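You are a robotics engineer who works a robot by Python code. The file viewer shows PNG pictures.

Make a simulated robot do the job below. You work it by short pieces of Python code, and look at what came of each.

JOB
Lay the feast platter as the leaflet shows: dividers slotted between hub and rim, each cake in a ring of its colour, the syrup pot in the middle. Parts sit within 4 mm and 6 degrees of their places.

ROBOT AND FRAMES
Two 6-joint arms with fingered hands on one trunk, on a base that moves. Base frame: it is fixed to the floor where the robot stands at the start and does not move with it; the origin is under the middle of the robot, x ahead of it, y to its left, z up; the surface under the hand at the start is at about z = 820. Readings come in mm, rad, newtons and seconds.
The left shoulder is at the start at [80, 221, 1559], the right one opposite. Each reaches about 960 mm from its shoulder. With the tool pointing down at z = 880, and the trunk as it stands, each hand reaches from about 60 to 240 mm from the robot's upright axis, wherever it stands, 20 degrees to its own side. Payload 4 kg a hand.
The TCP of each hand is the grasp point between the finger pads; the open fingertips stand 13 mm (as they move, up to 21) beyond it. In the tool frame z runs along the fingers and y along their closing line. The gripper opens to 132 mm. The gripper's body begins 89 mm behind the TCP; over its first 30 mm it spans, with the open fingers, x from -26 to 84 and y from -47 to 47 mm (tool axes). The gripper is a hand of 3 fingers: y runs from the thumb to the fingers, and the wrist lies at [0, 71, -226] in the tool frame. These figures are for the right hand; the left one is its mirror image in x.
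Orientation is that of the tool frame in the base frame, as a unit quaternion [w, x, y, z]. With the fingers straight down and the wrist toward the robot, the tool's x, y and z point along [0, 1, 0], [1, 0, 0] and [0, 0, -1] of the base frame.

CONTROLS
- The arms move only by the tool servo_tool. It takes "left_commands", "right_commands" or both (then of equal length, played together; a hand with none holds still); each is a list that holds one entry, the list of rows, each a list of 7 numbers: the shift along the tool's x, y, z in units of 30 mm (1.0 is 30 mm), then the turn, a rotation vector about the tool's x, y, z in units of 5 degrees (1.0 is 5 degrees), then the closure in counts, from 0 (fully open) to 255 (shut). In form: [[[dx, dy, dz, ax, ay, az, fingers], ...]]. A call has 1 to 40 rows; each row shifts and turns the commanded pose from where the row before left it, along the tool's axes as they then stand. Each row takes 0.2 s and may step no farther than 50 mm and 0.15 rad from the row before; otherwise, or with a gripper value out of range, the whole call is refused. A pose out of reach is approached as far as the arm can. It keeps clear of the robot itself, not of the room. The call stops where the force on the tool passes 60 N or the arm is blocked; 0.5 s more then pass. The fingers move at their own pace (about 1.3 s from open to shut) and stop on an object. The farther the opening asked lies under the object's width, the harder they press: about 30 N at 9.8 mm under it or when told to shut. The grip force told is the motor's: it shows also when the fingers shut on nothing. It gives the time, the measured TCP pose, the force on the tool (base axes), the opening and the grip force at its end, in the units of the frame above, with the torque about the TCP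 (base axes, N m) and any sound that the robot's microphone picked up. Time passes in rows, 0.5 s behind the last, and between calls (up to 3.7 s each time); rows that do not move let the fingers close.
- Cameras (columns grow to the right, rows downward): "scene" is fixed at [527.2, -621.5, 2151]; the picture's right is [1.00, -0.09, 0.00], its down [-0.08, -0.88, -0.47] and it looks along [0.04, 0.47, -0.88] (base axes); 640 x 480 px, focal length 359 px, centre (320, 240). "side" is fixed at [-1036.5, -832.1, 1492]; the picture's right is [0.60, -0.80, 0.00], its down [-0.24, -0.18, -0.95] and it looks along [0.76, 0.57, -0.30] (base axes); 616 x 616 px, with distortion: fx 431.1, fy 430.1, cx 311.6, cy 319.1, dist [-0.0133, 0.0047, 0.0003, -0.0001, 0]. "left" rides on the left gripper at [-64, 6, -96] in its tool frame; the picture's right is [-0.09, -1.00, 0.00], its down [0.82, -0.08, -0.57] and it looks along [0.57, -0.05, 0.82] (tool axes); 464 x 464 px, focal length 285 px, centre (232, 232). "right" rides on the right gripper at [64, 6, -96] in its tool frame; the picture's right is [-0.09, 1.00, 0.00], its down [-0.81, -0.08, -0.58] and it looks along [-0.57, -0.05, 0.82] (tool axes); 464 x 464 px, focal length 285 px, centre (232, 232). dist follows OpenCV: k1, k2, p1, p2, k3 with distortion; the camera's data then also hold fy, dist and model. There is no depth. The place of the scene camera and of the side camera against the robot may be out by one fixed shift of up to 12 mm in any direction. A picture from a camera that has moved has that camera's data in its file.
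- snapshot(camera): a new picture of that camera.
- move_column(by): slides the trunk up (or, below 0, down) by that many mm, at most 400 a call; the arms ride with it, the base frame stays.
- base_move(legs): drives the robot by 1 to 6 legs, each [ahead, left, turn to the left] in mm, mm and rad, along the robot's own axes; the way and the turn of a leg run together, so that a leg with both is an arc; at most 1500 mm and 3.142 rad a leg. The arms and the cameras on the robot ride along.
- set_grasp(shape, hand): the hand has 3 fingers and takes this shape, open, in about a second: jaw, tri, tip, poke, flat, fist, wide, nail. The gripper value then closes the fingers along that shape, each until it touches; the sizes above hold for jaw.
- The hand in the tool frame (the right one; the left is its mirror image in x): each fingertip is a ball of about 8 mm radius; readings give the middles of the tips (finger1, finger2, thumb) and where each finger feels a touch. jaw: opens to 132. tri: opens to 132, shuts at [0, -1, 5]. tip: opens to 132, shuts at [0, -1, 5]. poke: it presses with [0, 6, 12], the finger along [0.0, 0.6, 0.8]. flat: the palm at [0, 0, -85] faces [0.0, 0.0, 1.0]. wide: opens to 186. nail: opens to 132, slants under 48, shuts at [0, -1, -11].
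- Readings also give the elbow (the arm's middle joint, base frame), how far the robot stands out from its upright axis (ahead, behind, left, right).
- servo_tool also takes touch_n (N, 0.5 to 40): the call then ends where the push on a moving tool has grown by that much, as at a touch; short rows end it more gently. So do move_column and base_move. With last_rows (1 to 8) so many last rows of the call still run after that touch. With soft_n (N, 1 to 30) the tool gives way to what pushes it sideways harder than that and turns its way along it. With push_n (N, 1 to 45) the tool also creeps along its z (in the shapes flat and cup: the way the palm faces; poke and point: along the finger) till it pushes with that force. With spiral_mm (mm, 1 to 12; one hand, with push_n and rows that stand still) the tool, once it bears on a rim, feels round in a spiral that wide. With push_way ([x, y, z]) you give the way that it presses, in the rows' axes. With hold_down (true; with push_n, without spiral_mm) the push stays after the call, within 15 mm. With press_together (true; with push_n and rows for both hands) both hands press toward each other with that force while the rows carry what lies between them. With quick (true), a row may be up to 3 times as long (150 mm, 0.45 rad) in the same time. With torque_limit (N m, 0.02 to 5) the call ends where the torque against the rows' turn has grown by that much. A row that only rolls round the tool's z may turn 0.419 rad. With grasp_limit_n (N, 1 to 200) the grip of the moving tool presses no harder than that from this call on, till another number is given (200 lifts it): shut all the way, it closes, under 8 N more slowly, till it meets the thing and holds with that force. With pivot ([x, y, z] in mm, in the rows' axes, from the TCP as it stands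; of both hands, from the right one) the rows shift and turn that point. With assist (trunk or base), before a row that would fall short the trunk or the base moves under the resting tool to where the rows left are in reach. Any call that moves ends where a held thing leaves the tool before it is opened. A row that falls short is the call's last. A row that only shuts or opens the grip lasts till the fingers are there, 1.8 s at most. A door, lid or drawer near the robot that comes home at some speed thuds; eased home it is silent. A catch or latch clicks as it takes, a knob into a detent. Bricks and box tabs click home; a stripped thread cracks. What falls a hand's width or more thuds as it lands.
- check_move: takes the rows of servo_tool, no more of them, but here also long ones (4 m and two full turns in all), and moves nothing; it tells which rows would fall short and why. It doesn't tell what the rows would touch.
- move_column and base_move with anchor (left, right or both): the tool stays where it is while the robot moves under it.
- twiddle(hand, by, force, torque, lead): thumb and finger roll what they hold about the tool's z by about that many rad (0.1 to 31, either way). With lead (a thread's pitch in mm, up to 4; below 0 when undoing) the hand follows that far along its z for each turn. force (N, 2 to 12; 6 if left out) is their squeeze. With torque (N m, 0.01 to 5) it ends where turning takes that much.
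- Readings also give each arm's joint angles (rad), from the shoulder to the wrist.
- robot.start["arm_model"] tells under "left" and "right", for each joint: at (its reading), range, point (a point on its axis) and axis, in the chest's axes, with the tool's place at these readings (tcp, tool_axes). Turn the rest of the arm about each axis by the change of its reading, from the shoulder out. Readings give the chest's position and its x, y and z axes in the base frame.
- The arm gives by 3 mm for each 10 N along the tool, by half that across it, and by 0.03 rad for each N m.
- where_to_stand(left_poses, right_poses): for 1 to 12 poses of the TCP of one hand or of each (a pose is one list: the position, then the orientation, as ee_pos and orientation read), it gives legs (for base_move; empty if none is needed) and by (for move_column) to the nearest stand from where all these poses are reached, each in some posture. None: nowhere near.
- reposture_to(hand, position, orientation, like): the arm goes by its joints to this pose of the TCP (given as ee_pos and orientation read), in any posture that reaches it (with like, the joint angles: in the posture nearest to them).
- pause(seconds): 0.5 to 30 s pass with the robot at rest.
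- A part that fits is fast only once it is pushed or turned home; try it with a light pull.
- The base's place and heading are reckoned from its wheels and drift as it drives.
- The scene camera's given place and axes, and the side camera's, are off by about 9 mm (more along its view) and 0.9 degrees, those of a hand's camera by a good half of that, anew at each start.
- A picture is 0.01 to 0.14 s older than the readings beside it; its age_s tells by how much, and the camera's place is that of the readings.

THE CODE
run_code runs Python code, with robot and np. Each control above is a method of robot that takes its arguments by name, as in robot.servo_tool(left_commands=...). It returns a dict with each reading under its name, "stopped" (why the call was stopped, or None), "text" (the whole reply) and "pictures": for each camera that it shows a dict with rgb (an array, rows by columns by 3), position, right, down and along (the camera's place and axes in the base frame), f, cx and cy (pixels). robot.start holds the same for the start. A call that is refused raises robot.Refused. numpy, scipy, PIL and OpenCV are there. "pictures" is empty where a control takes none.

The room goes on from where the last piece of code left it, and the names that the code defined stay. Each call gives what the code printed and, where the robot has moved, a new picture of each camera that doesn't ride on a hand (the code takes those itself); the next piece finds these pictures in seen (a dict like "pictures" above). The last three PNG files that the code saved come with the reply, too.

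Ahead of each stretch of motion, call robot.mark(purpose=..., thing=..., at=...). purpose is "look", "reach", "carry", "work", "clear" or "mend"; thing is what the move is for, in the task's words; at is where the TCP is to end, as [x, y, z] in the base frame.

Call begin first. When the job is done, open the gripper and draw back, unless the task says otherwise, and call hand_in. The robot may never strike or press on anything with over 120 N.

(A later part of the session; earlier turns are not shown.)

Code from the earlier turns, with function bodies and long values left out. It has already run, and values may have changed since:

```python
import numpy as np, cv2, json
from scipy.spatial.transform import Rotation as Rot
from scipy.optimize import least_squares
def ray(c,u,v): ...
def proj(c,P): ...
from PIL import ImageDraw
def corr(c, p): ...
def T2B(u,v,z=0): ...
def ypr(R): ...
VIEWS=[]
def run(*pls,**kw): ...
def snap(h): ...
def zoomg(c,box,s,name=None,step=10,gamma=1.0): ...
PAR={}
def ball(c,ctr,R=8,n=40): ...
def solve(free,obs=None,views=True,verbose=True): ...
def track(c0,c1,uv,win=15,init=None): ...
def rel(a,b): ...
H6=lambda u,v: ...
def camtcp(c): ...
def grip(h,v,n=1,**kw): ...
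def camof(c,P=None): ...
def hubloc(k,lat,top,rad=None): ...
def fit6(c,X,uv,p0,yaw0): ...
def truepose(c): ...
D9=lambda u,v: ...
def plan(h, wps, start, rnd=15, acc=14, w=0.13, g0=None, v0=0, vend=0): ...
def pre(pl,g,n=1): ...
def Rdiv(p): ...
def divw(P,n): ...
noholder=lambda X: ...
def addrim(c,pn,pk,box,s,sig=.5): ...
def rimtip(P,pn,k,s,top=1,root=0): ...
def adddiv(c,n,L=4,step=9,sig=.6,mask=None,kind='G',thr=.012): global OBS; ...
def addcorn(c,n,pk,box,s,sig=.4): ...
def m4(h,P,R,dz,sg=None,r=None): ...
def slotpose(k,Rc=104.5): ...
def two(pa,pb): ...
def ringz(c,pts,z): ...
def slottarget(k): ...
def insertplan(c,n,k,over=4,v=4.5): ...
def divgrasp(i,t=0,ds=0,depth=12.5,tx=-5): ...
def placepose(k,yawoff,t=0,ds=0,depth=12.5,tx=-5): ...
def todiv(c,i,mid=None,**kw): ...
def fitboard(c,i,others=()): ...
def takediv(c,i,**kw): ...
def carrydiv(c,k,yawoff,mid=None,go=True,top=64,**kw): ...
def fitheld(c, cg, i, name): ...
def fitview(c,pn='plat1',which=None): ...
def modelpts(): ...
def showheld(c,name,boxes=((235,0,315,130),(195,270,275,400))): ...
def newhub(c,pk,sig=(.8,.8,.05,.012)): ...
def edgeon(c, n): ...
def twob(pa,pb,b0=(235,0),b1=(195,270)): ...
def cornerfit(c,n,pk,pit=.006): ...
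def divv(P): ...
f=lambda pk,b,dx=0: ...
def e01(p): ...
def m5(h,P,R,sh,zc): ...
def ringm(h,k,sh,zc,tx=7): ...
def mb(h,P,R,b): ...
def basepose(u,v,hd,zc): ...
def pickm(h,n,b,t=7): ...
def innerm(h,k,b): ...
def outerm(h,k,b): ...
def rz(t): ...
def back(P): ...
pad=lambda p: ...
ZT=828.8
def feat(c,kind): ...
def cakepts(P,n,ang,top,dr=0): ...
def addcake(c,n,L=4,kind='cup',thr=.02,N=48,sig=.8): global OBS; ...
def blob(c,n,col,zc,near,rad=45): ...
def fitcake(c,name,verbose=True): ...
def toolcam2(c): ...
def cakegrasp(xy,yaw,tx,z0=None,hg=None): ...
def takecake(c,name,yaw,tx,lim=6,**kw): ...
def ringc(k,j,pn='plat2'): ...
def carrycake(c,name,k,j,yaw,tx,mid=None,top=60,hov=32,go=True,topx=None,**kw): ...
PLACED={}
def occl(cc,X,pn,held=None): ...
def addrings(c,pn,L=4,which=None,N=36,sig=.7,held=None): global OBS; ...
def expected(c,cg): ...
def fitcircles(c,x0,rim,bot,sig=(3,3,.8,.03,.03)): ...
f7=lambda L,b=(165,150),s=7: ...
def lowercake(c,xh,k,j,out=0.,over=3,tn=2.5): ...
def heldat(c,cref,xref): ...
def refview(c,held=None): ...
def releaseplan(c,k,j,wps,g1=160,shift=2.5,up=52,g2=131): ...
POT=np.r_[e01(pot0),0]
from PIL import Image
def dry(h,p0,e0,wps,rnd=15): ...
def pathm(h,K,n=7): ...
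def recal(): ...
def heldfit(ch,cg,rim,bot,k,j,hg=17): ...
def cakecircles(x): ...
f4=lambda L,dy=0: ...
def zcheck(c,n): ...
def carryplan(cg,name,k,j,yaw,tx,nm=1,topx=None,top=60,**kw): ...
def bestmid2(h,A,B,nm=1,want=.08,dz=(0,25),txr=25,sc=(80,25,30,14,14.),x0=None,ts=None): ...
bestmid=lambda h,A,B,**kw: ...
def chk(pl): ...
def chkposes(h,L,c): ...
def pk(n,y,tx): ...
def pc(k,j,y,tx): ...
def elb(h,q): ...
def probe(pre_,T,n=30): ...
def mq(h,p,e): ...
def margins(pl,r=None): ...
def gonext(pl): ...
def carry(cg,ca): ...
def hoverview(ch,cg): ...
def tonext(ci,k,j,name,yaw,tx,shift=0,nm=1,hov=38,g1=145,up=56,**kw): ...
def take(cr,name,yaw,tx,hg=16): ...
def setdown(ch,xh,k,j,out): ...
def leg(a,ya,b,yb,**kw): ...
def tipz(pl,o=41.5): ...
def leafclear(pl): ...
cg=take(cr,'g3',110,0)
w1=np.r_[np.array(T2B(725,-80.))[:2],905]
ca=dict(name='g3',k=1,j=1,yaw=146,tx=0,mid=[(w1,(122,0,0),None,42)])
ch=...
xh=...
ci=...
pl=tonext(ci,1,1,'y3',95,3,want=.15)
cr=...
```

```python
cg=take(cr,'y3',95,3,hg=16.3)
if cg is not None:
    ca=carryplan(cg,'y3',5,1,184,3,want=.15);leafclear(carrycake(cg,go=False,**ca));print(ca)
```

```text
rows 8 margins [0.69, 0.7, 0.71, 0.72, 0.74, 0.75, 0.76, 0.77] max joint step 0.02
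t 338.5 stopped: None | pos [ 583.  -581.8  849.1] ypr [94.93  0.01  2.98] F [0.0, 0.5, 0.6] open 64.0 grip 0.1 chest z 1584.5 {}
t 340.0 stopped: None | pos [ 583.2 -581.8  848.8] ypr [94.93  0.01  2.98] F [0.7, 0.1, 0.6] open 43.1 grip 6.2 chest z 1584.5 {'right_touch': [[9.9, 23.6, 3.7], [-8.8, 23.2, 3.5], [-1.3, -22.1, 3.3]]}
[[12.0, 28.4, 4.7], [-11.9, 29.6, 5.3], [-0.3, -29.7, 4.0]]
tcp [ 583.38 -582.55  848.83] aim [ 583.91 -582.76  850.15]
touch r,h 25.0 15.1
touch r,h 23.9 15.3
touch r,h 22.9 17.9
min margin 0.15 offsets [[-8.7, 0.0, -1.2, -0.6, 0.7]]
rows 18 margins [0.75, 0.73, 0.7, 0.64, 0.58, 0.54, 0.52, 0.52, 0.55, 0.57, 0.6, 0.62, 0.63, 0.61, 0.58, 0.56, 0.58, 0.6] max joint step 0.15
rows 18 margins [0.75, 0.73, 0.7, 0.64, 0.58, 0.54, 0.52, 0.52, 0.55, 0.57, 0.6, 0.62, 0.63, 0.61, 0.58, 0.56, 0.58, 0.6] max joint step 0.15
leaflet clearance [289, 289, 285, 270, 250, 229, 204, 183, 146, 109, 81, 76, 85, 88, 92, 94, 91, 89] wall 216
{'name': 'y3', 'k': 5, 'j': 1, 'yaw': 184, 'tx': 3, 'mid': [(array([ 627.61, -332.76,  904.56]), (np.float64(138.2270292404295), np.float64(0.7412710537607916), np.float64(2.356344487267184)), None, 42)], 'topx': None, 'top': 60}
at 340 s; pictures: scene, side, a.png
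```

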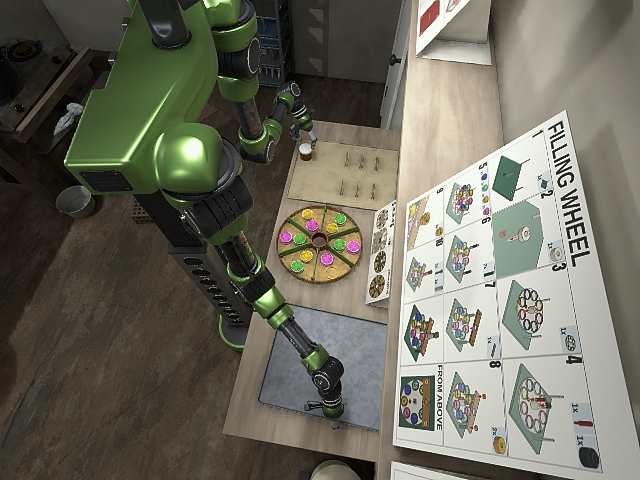

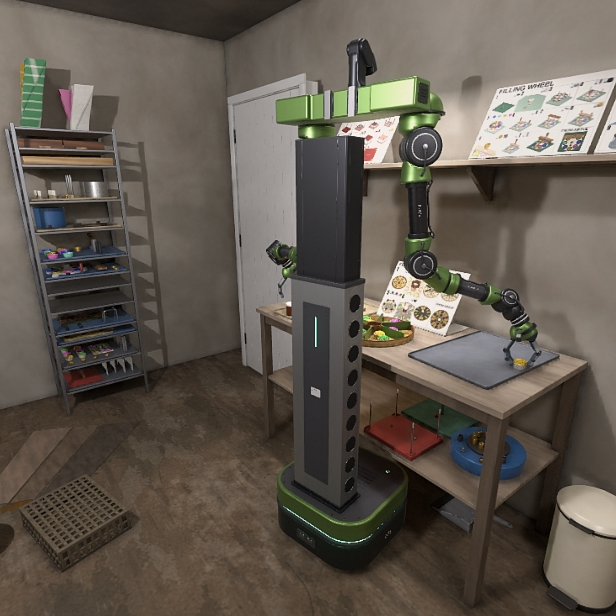

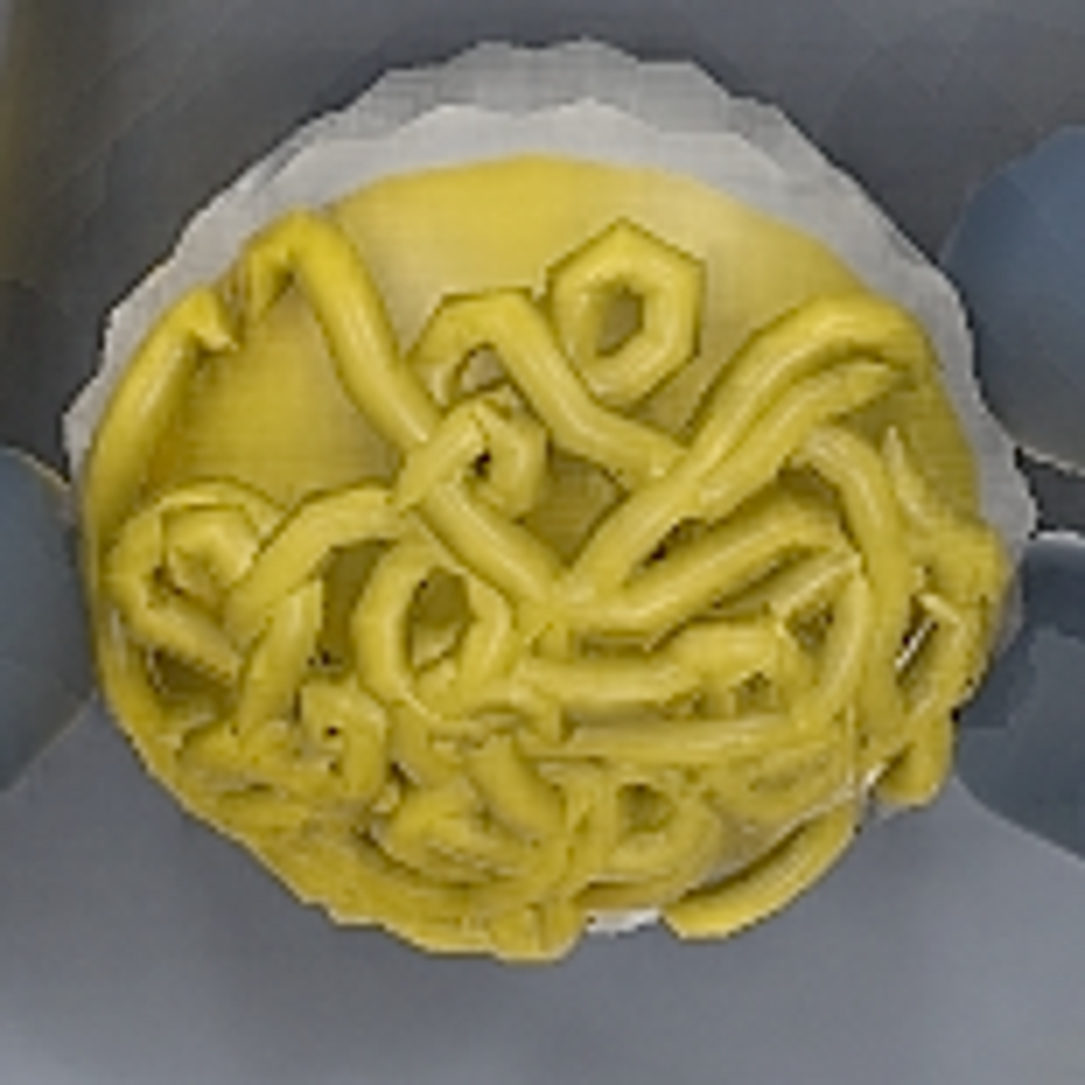

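```python
ch,xe=carry(cg,ca)
```

```text
rows 18 margins [0.75, 0.73, 0.7, 0.64, 0.58, 0.54, 0.52, 0.52, 0.55, 0.57, 0.6, 0.62, 0.63, 0.61, 0.58, 0.56, 0.58, 0.6] max joint step 0.15
t 344.5 stopped: None | pos [651.7 -94.  883.5] ypr [-176.02   -0.14    3.  ] F [-0.1, 0.0, -1.1] open 42.5 grip 5.7 chest z 1583.1 {'right_touch': [[10.1, 22.9, 4.1], [-10.0, 23.8, 4.4], [-1.2, -23.0, 4.3]]}
[('rings', 89, 24, 0.62)]
view corr [0.52 0.49 0.84]
[650.61 -94.37 862.45   0.    -0.  ]
at 345 s; pictures: scene, side, a.png, b.png
```

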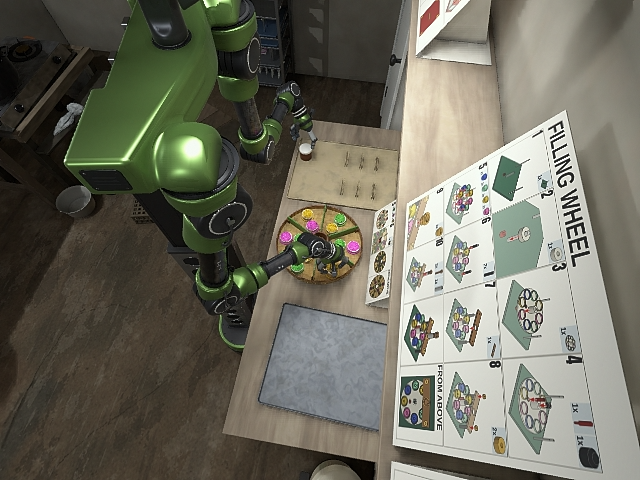

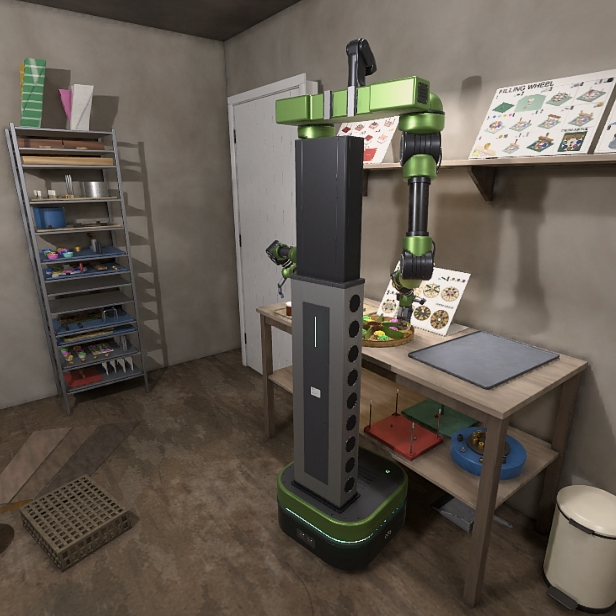

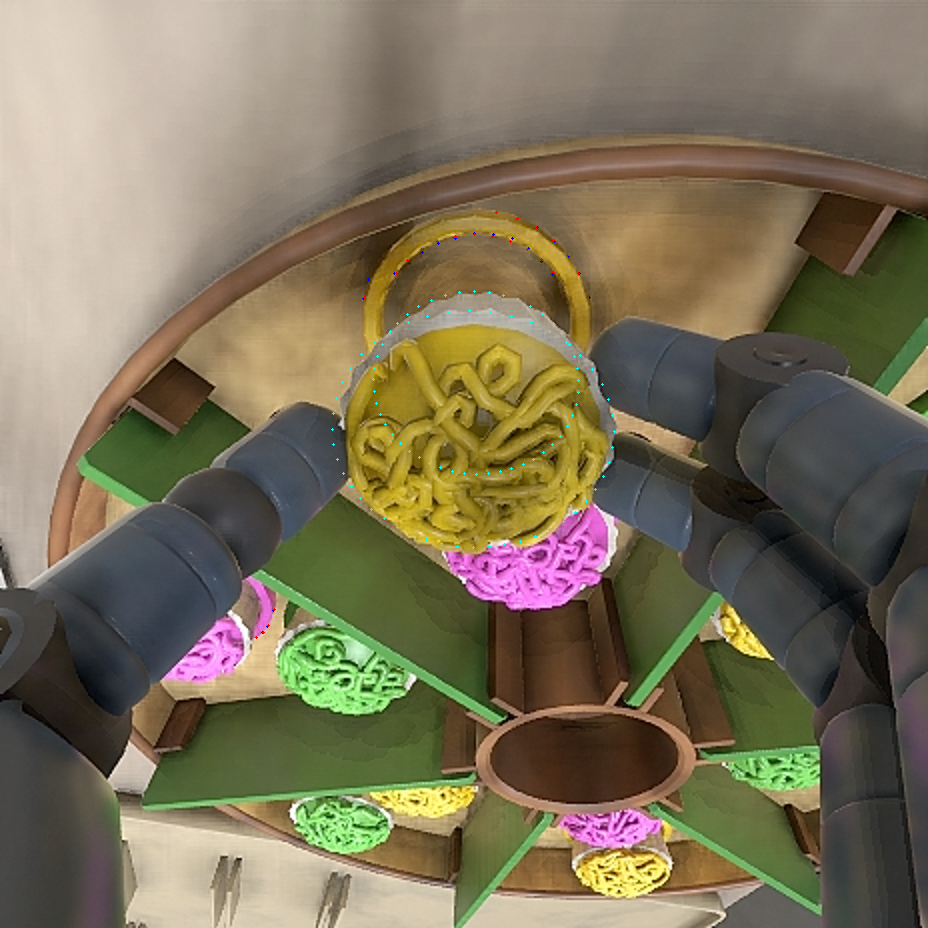

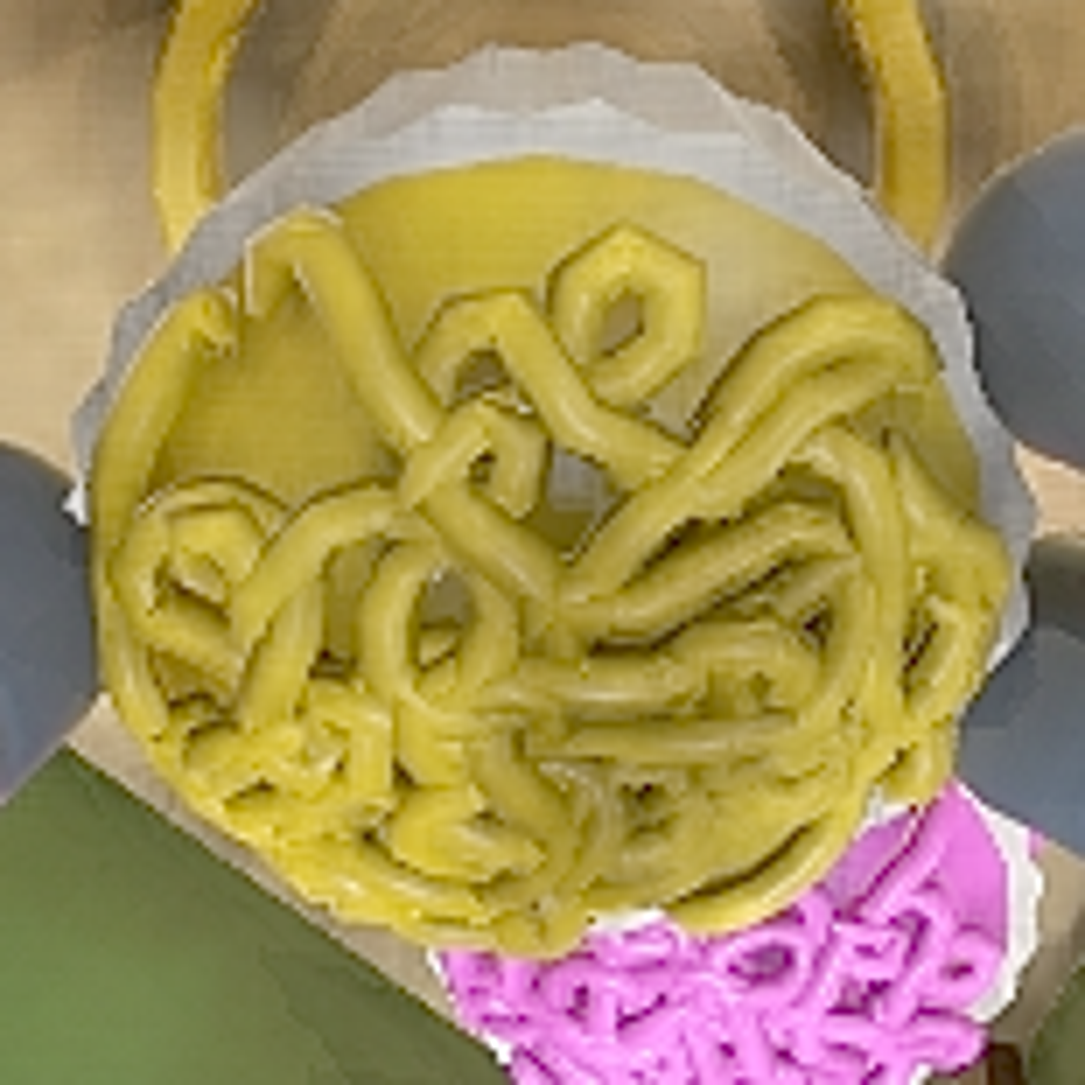

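```python
xh=heldfit(ch,cg,[(195,225),(265,188),(315,146),(385,135),(445,103),(525,112),(598,100),(665,132),(745,137),(790,180),(870,208),(905,255),(960,297),(975,370),(1035,520),(1025,620),(875,815),(610,930),(65,505),(72,415),(115,318)],[(305,133),(355,108),(395,73),(445,68),(490,45),(545,52),(592,43),(640,64),(695,66),(730,98),(780,113)],5,1,hg=15)
if np.linalg.norm((xh[:3]-ringc(5,1)[0])[:2])<5 and np.abs(xh[3:]).max()<.05: ci=setdown(ch,xh,5,1,0)
```

```text
circle res mm [ 0.1 -0.4  0.3 -0.3  0.5 -0.2  0.5 -0.4  0.4 -0.5  0.3 -0.3  0.3 -0.9  0.   0.2 -0.8  0.  -0.3  0.   0.1  0.1 -0.4  0.2 -0.4  0.3 -0.4  0.2 -0.5
  0.3 -0.5  0.3]
exp [650.61 -94.37 862.45] fit [650.14 -93.65 861.37] off ring [-1.45  1.79 30.63] in tool [-0.59  1.62  6.03] tilt [ 0.78 -0.05]
shift [  1.45  -1.79 -30.63]
rows 10 margins [0.6, 0.61, 0.61, 0.62, 0.63, 0.64, 0.65, 0.65, 0.66, 0.66] max joint step 0.02
t 347.0 stopped: None | pos [653.1 -96.6 850.2] ypr [-176.02   -0.14    3.  ] F [-0.1, 0.2, 0.4] open 42.5 grip 5.9 chest z 1583.2 {'right_touch': [[10.3, 22.6, 3.6], [-9.3, 24.3, 4.3], [-1.4, -23.3, 4.4]]}
left to go [ 0.33 -1.6  -0.24] [[12.0, 28.4, 4.7], [-11.9, 29.6, 5.3], [0.2, -29.0, 4.8]]
cake [651.92 -97.04 830.5    0.01  -0.  ] err [ 0.33 -1.6  -0.24]
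at 347 s; pictures: scene, side, a.png, b.png
```

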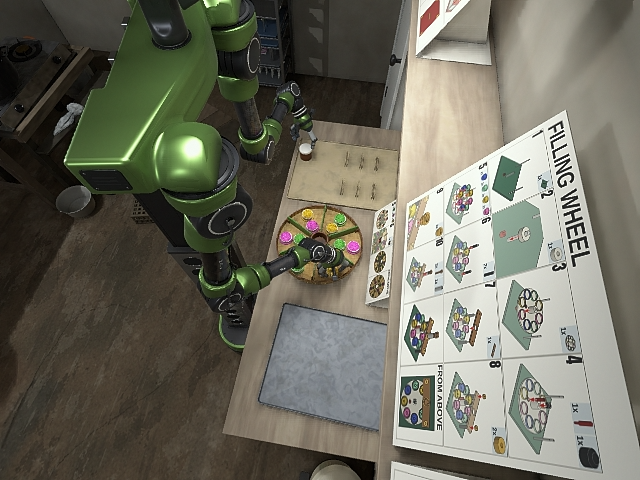

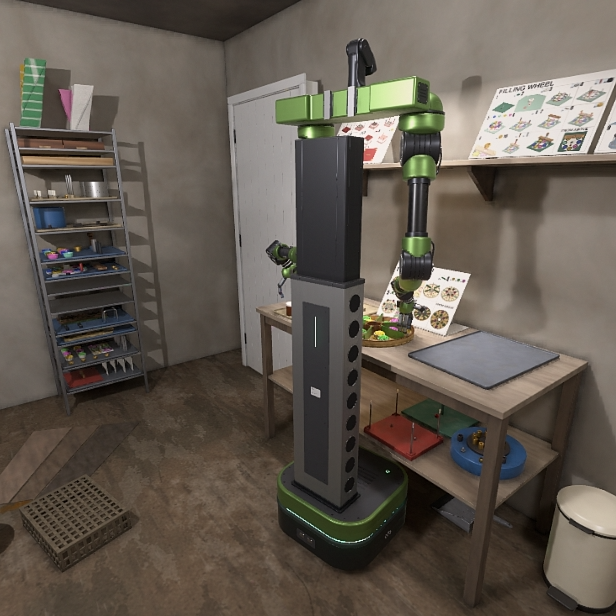

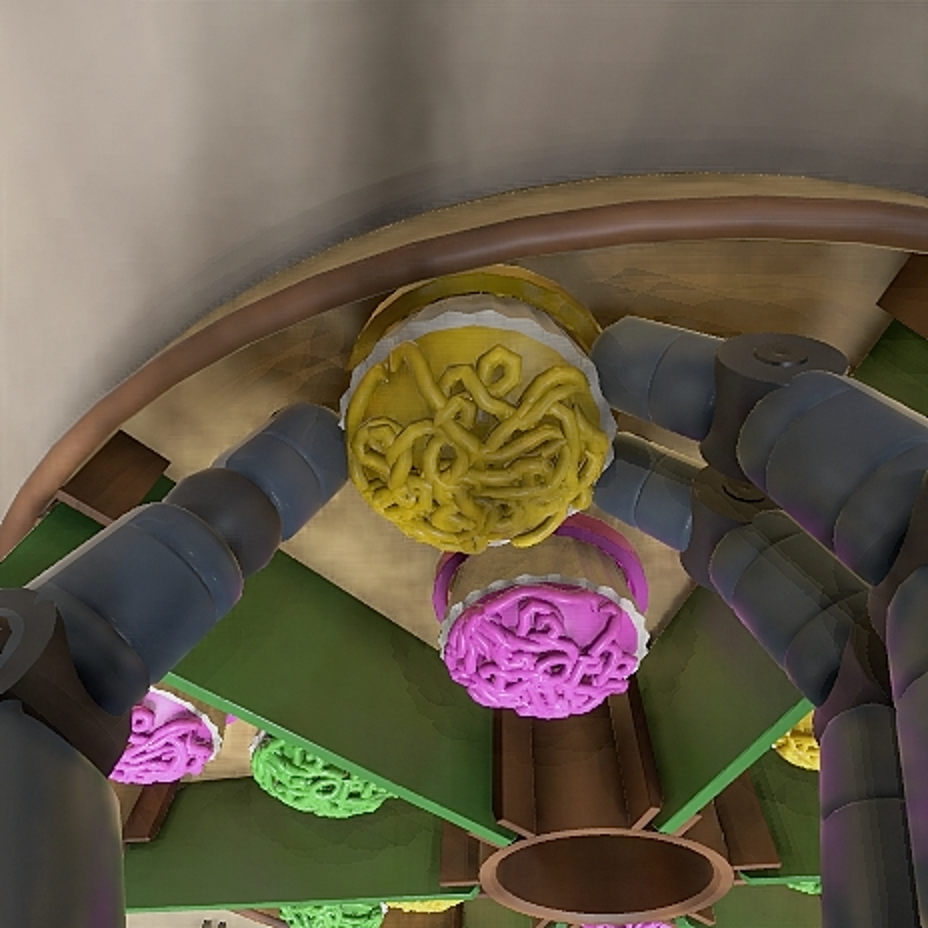

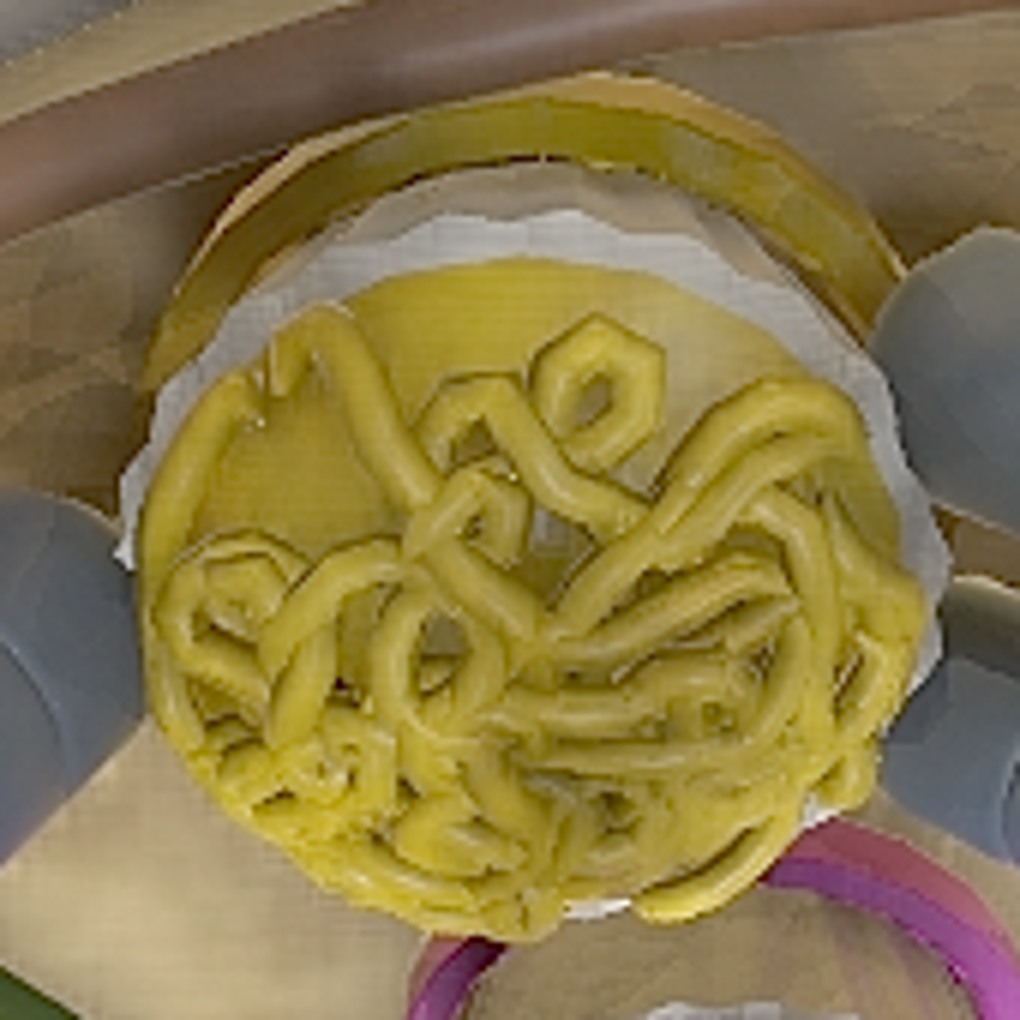

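```python
PLACED[(5,1)]=ringc(5,1)[0]
p0,R0=truepose(ci)
pl=plan('right',[(p0+[0,0,16],None,145,7),(p0+[0,0,56],None,145,20),(np.array([680,-215,965.]),(164,0,0),0,36)],(p0,R0),rnd=[4,20,0,0]);pl=pre(pl,145);print(margins(pl),leafclear(pl),[round(mq('right',p,ypr(R))[0],2) for p,R in pl['poses']],tipz(pl,75),[r[-1] for r in pl['rows']])
cp2=snap('left');zoomg(cp2,(0,0,464,464),2,'a.png',gamma=.8);print(truepose(cp2),POT)
```

```text
rows 11 margins [0.65, 0.63, 0.62, 0.6, 0.56, 0.52, 0.48, 0.42, 0.38, 0.35, 0.34] max joint step 0.11
leaflet clearance [80, 81, 83, 85, 90, 90, 83, 72, 63, 58, 54] wall 202
0.34 54 [np.float64(0.65), np.float64(0.63), np.float64(0.62), np.float64(0.6), np.float64(0.56), np.float64(0.52), np.float64(0.48), np.float64(0.42), np.float64(0.38), np.float64(0.35), np.float64(0.34)] [835, 841, 848, 856, 874, 892, 907, 923, 938, 948, 952] [145.0, 145.0, 145.0, 145.0, 145.0, 0.0, 0.0, 0.0, 0.0, 0.0, 0.0]
(array([601.34, 507.43, 936.88]), array([[-0.71, -0.71,  0.  ],
       [-0.71,  0.71, -0.01],
       [ 0.  , -0.01, -1.  ]])) [600.32 505.51   0.  ]
at 347 s; pictures: scene, side, a.png
```

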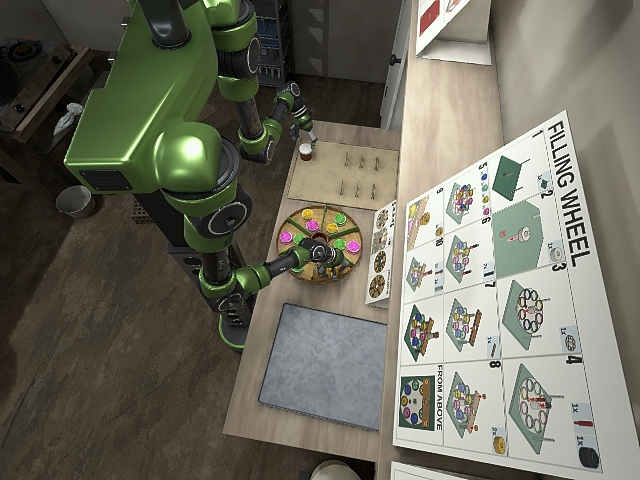

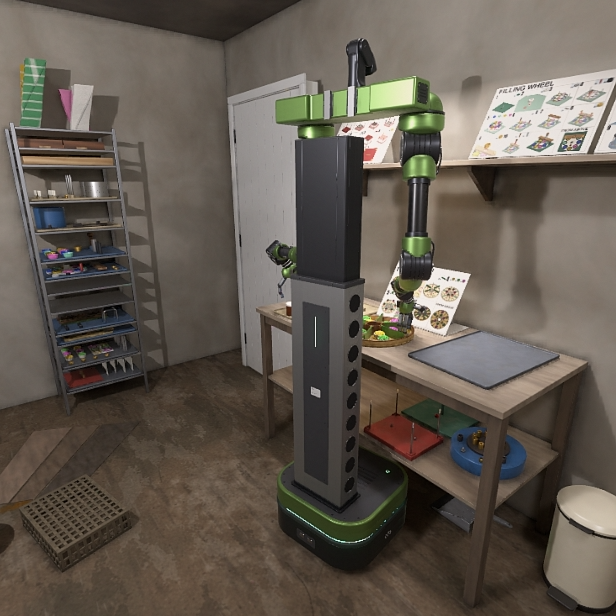

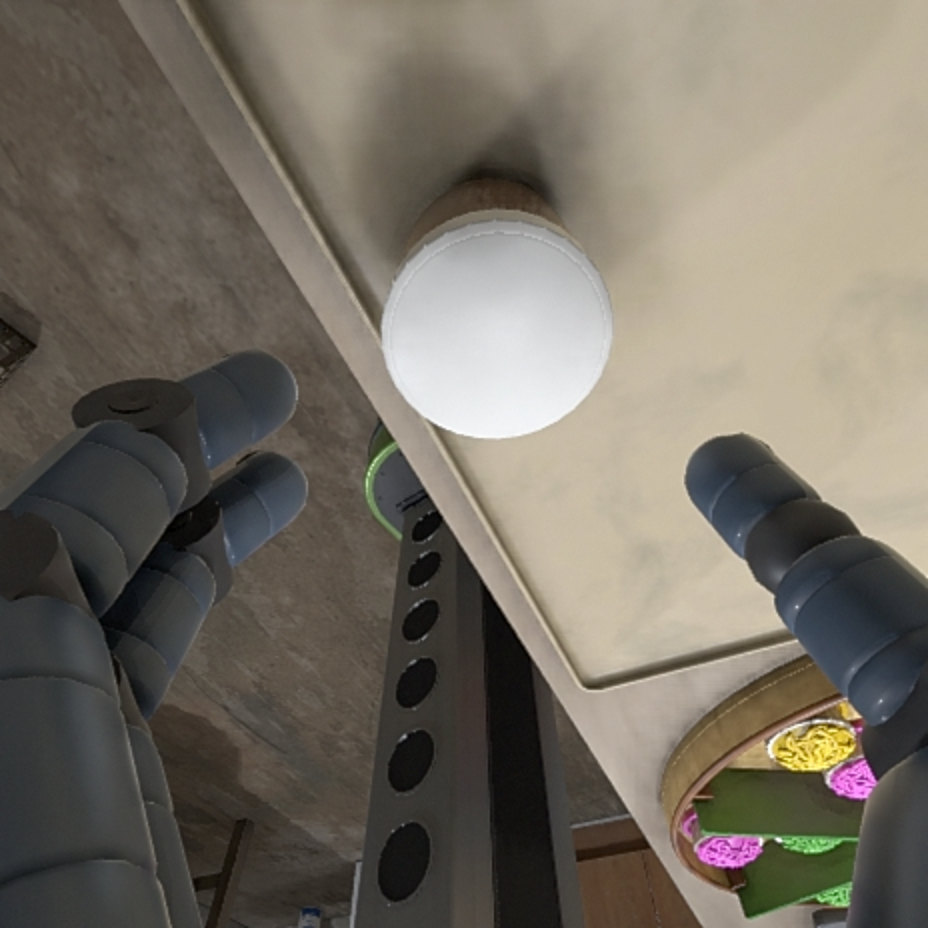

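```python
for i in (5,6): pl['rows'][i][-1]=145.
robot.mark(purpose='clear',thing='yellow cake',at=[680,-215,965])
run(pl);cw=snap('right');zoomg(cw,(0,0,464,464),2,'a.png',gamma=.8)
zoomg(cp2,(175,75,325,230),7,'b.png',gamma=.7)
print([(v['id'],v['cam']) for v in VIEWS if v['cam']=='left'])
```

```text
t 350.6 stopped: None | pos [ 679.3 -214.4  963.5] ypr [164.15   0.09  -0.07] F [-0.5, 0.4, 0.0] open 131.0 grip 0.0 chest z 1583.1 {}
[(0, 'left'), (2, 'left'), (3, 'left'), (4, 'left'), (5, 'left'), (6, 'left'), (7, 'left'), (8, 'left'), (9, 'left'), (10, 'left'), (11, 'left'), (12, 'left'), (13, 'left'), (14, 'left'), (15, 'left'), (16, 'left'), (17, 'left'), (18, 'left'), (19, 'left'), (20, 'left'), (21, 'left'), (22, 'left'), (23, 'left'), (24, 'left'), (25, 'left'), (26, 'left'), (27, 'left'), (28, 'left'), (29, 'left'), (30, 'left'), (31, 'left'), (32, 'left'), (33, 'left'), (34, 'left'), (35, 'left'), (36, 'left'), (38, 'left'), (40, 'left'), (42, 'left'), (43, 'left'), (44, 'left'), (45, 'left'), (91, 'left')]
at 351 s; pictures: scene, side, a.png, b.png
```

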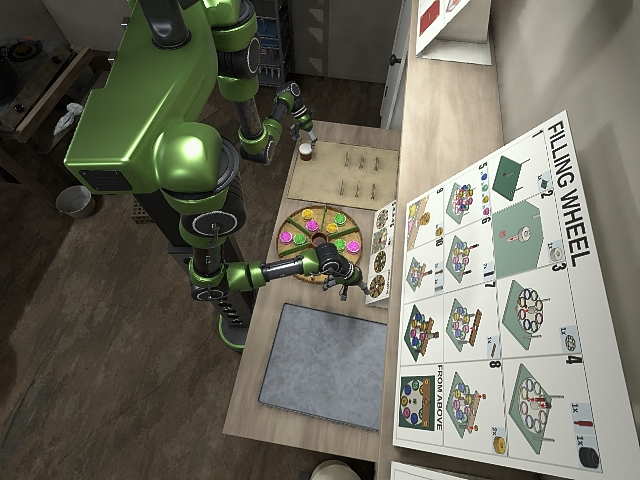

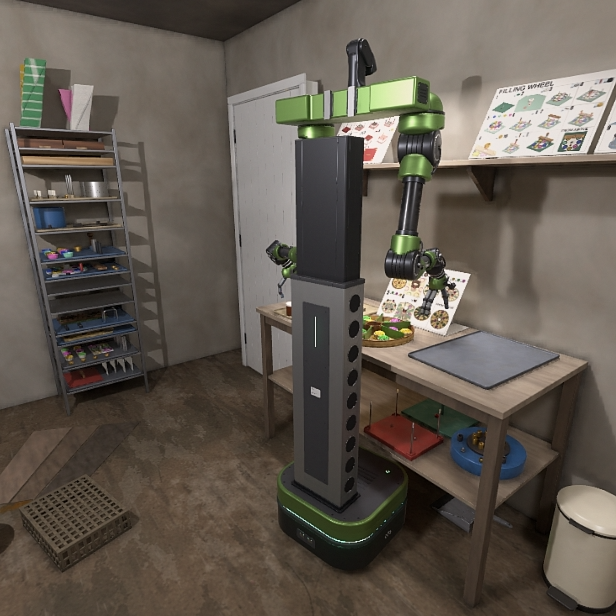

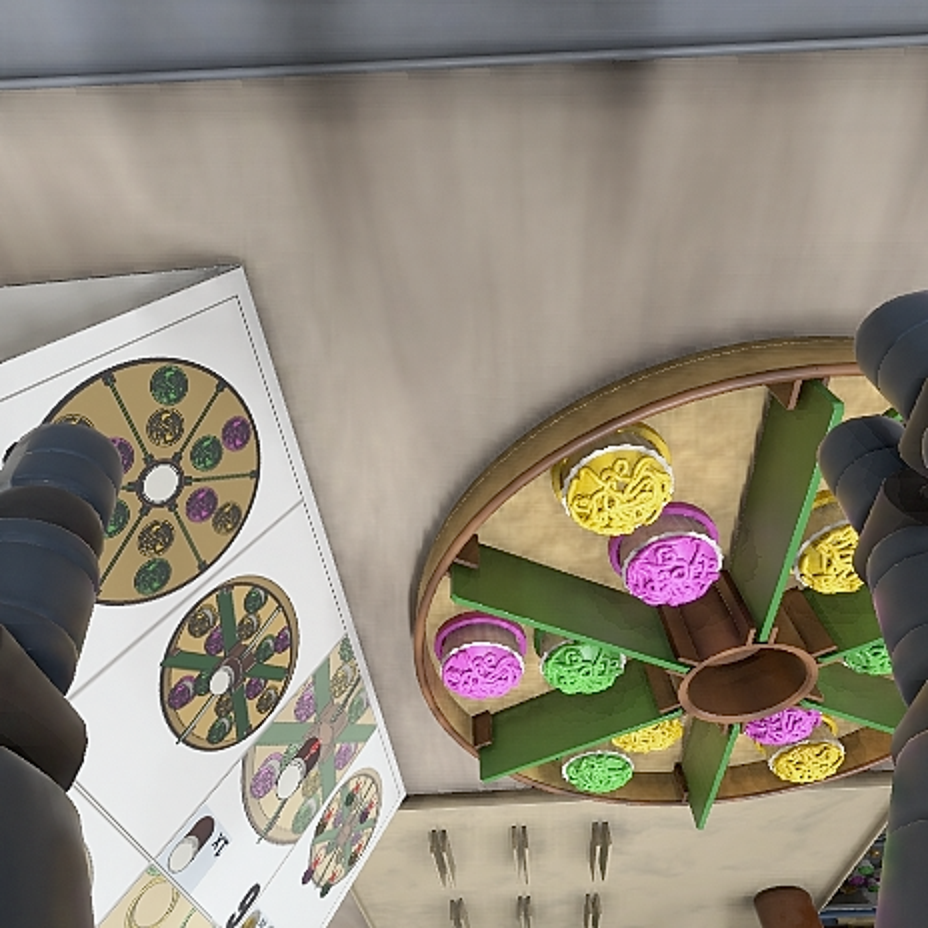

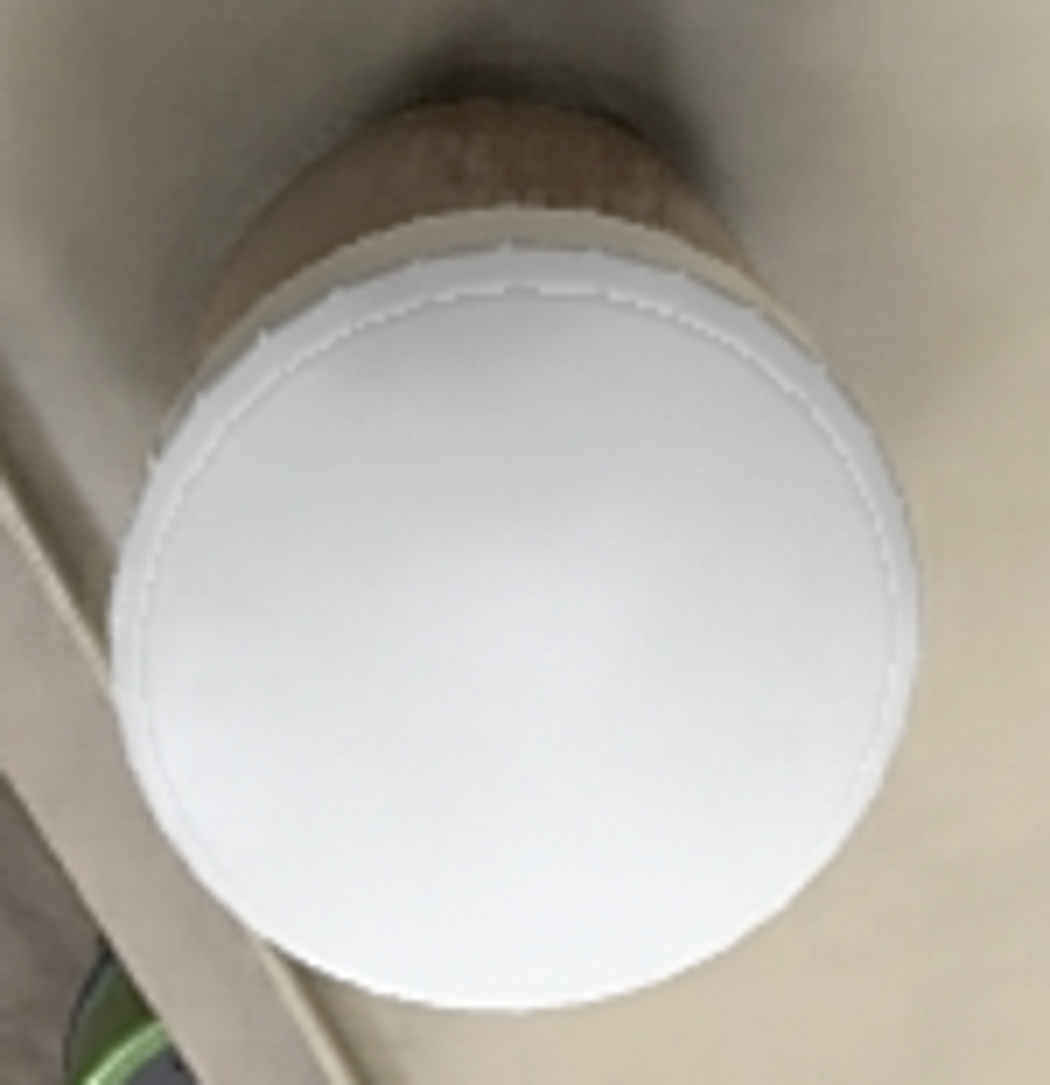

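```python
ims=[]
for v in VIEWS:
    if 'cam' not in v or v['cam'] not in('left','right'): continue
    cc=corr(v,PAR[v['cam']]);X=np.array([[600,506,860.]]);dd=(X[0]-cc['position'])@cc['along']
    if dd<50: continue
    u,w=proj(cc,X)[0]
    if 10<u<454 and 10<w<450:
        r=int(285*60/dd);print(v['id'],v['cam'],round(u),round(w),round(dd),round(np.degrees(np.arctan2(np.linalg.norm((X[0]-cc['position'])[:2]),cc['position'][2]-860))))
        im=Image.fromarray((255*(v['rgb']/255.)**.7).astype(np.uint8)).crop((int(u)-r,int(w)-r,int(u)+r,int(w)+r)).resize((300,300),Image.BICUBIC);ImageDraw.Draw(im).text((5,5),str(v['id']),fill='red');ims.append(np.array(im))
while len(ims)%5: ims.append(np.zeros((300,300,3),np.uint8))
Image.fromarray(np.vstack([np.hstack(ims[i:i+5]) for i in range(0,len(ims),5)])).save('a.png')
```

```text
0 left 218 385 344 64
23 left 15 409 440 77
45 left 244 163 174 22
91 left 242 164 175 22
at 351 s; pictures: a.png
```

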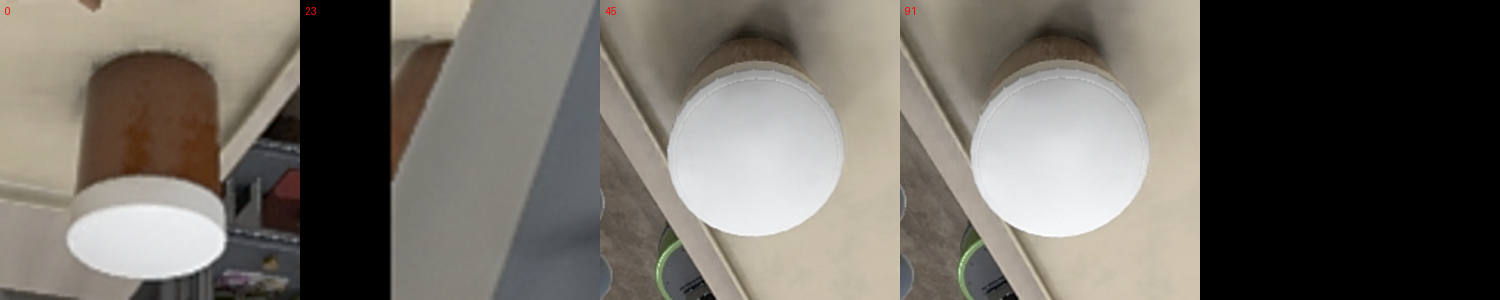

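```python
zoomg(VIEWS[0],(180,345,255,435),12,'a.png',gamma=.7)
```

```text
at 351 s; pictures: a.png
```

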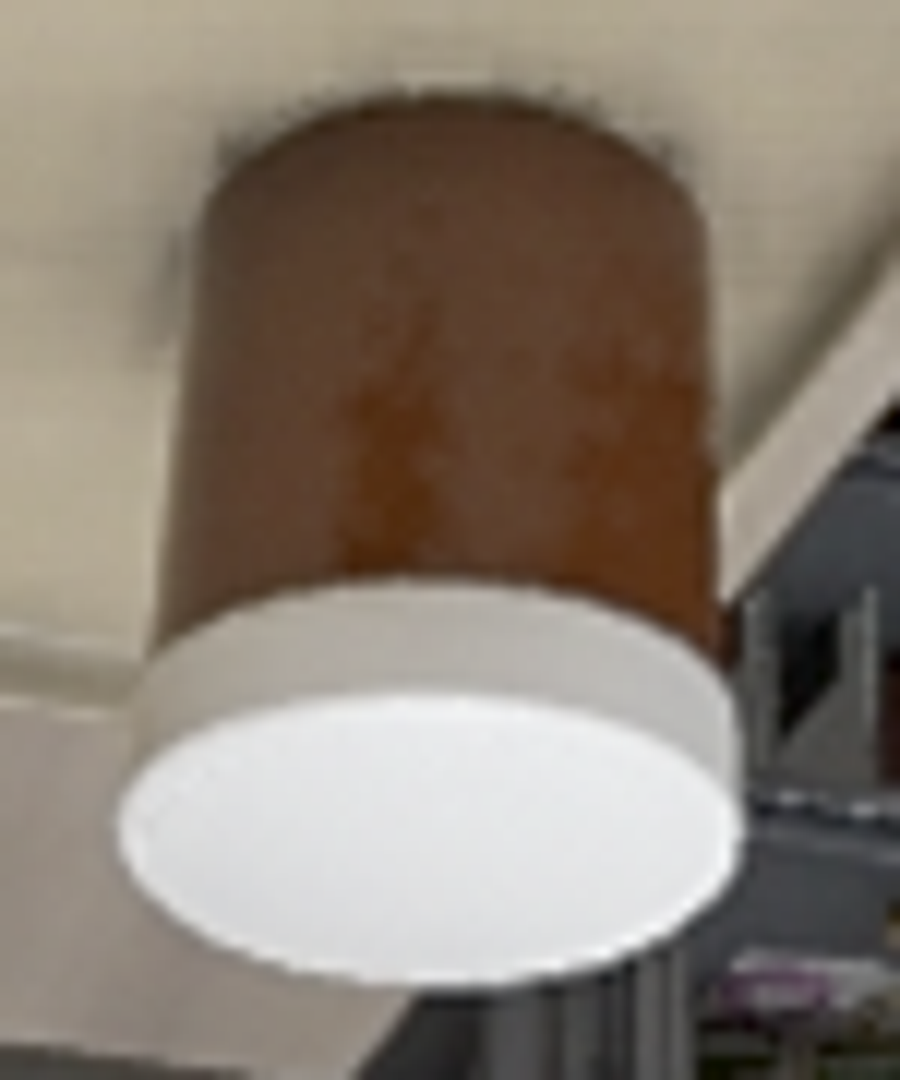

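```python
def potres(cc,xy,z0,dim,pts,tilt=(0,0)):
    Rb,Rl,h1,h2=dim;r=[];Rm=Rot.from_rotvec([*tilt,0]).as_matrix();o=Rm.T@(cc['position']-np.r_[xy,z0])
    for kind,L in pts.items():
        for p in L:
            d=Rm.T@ray(cc,*p)[1]
            if kind in('side','lidside'): r.append((abs(o[0]*d[1]-o[1]*d[0])/np.hypot(d[0],d[1])-(Rb if kind=='side' else Rl))/.4);continue
            R_,h=dict(bot=(Rb,0),lb=(Rl,h1),top=(Rl,h2))[kind];a=np.linspace(0,2*np.pi,721);C=np.c_[R_*np.cos(a),R_*np.sin(a),h+0*a]-o;d=d/np.linalg.norm(d)
            dist=np.linalg.norm(np.cross(C,d),axis=1).min();X=o+d*(h-o[2])/d[2];r.append(dist*np.sign(np.hypot(X[0],X[1])-R_)/(.8 if kind=='bot' else .4))
    return r
F=lambda D,b,s:{k:f7(v,b,s) for k,v in D.items()}
P0=F(dict(bot=[(225,178),(300,125),(380,103),(450,99),(520,107),(600,135),(680,190)],side=[(195,260),(175,450),(156,630),(710,280),(718,450),(724,620)],lb=[(160,655),(250,608),(350,583),(440,578),(540,587),(640,620),(715,675)],top=[(120,825),(180,755),(300,706),(430,693),(560,710),(680,765),(742,830),(690,915),(580,968),(440,986),(300,968),(180,910)]),(180,345),12)
P1=F(dict(bot=[(390,117),(440,101),(500,98),(560,103),(620,122),(680,172)],side=[(235,275),(740,255)],lb=[(270,300),(380,232),(520,204),(650,225),(760,290)],top=[(155,460),(265,338),(420,262),(510,247),(680,275),(820,370),(903,500),(920,620),(880,785),(780,910),(650,985),(520,1010),(390,998),(265,940),(160,820),(113,690),(113,600)]),(175,75),7)
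c0,c1=camof(VIEWS[0]),camof(cp2)
s=least_squares(lambda x:np.r_[potres(c0,x[:2],ZT+x[8],x[4:8],P0),potres(c1,x[2:4],ZT,x[4:8],P1),x[8]/2],[600,506,600,506,27,29,50,60,0.],loss='soft_l1',diff_step=None,x_scale=1.)
print(s.x,np.round(s.fun*.4,1));PD=s.x[4:8].copy();POTXY=s.x[2:4].copy()
print([k for k in PAR if k[0]!='v'],[PAR[k] for k in PAR if 'hub' in k])
zoomg(VIEWS[65],(0,130,150,290),7,'a.png',gamma=.7);zoomg(VIEWS[56],(0,85,150,265),6,'b.png',gamma=.7)
```

```text
[600.14 518.78 606.65 510.55  28.41  29.78  49.04  59.84  -0.09] [-0.1  0.1  0.1  0.1 -0.1 -0.3 -0.5 -0.  -0.1 -0.1 -0.4  0.1  0.3  0.1 -0.2  0.   0.1  0.2 -0.1 -0.3  0.  -0.1  0.6  0.7  0.5 -0.2  0.3 -0.1  0.6
  0.9  0.6 -0.4  0.3  0.4  0.3  0.4  0.5  0.2 -1.5 -0.1 -0.2  0.1  0.3  0.3 -0.1  0.2 -0.1 -0.2 -0.2 -0.2 -0.4 -0.1 -0.2 -0.1 -0.1  0.1 -0.1  0.2
  0.3 -0.1  0.1  0.1 -0. ]
['left', 'right', 'ringdim', 'plat0', 'hubdim', 'hub0', 'rimdim', 'hub1', 'plat1', 'hub2', 'hub3', 'divdim', 'div0', 'div1', 'div2', 'div3', 'div4', 'div5', 'hubP', 'div0b', 'held0', 'held2', 'hubP0', 'hubP_19', 'held4', 'hubP_23', 'held3', 'hubP_27', 'held1', 'held5', 'hubP_35', 'cakedim', 'ck_y1', 'ck_y4', 'ck_g4', 'plat2', 'hc', 'held', 'tmp', 'ck_m4', 'ck_g3', 'ck_g2', 'ck_y2', 'ck_y3', 'ck_m1', 'ck_m2', 'ck_g1', 'ck_m3'] [array([47.56,  5.17, 39.25, 36.5 ]), array([651.04, 363.62, 828.83,   0.22]), array([653.44, 362.16, 828.89,   0.21]), array([680.43, 382.1 , 828.92,   0.11]), array([673.84, 406.57, 828.95,   0.06]), array([614.28,  42.21, 830.74,   0.26]), array([614.66,  42.22, 830.75,   0.26]), array([614.53,  42.98, 830.75,   0.26]), array([614.48,  42.23, 830.75,   0.26]), array([614.46,  42.32, 830.75,   0.26]), array([615.26,  42.17, 830.76,   0.28])]
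at 351 s; pictures: a.png, b.png
```

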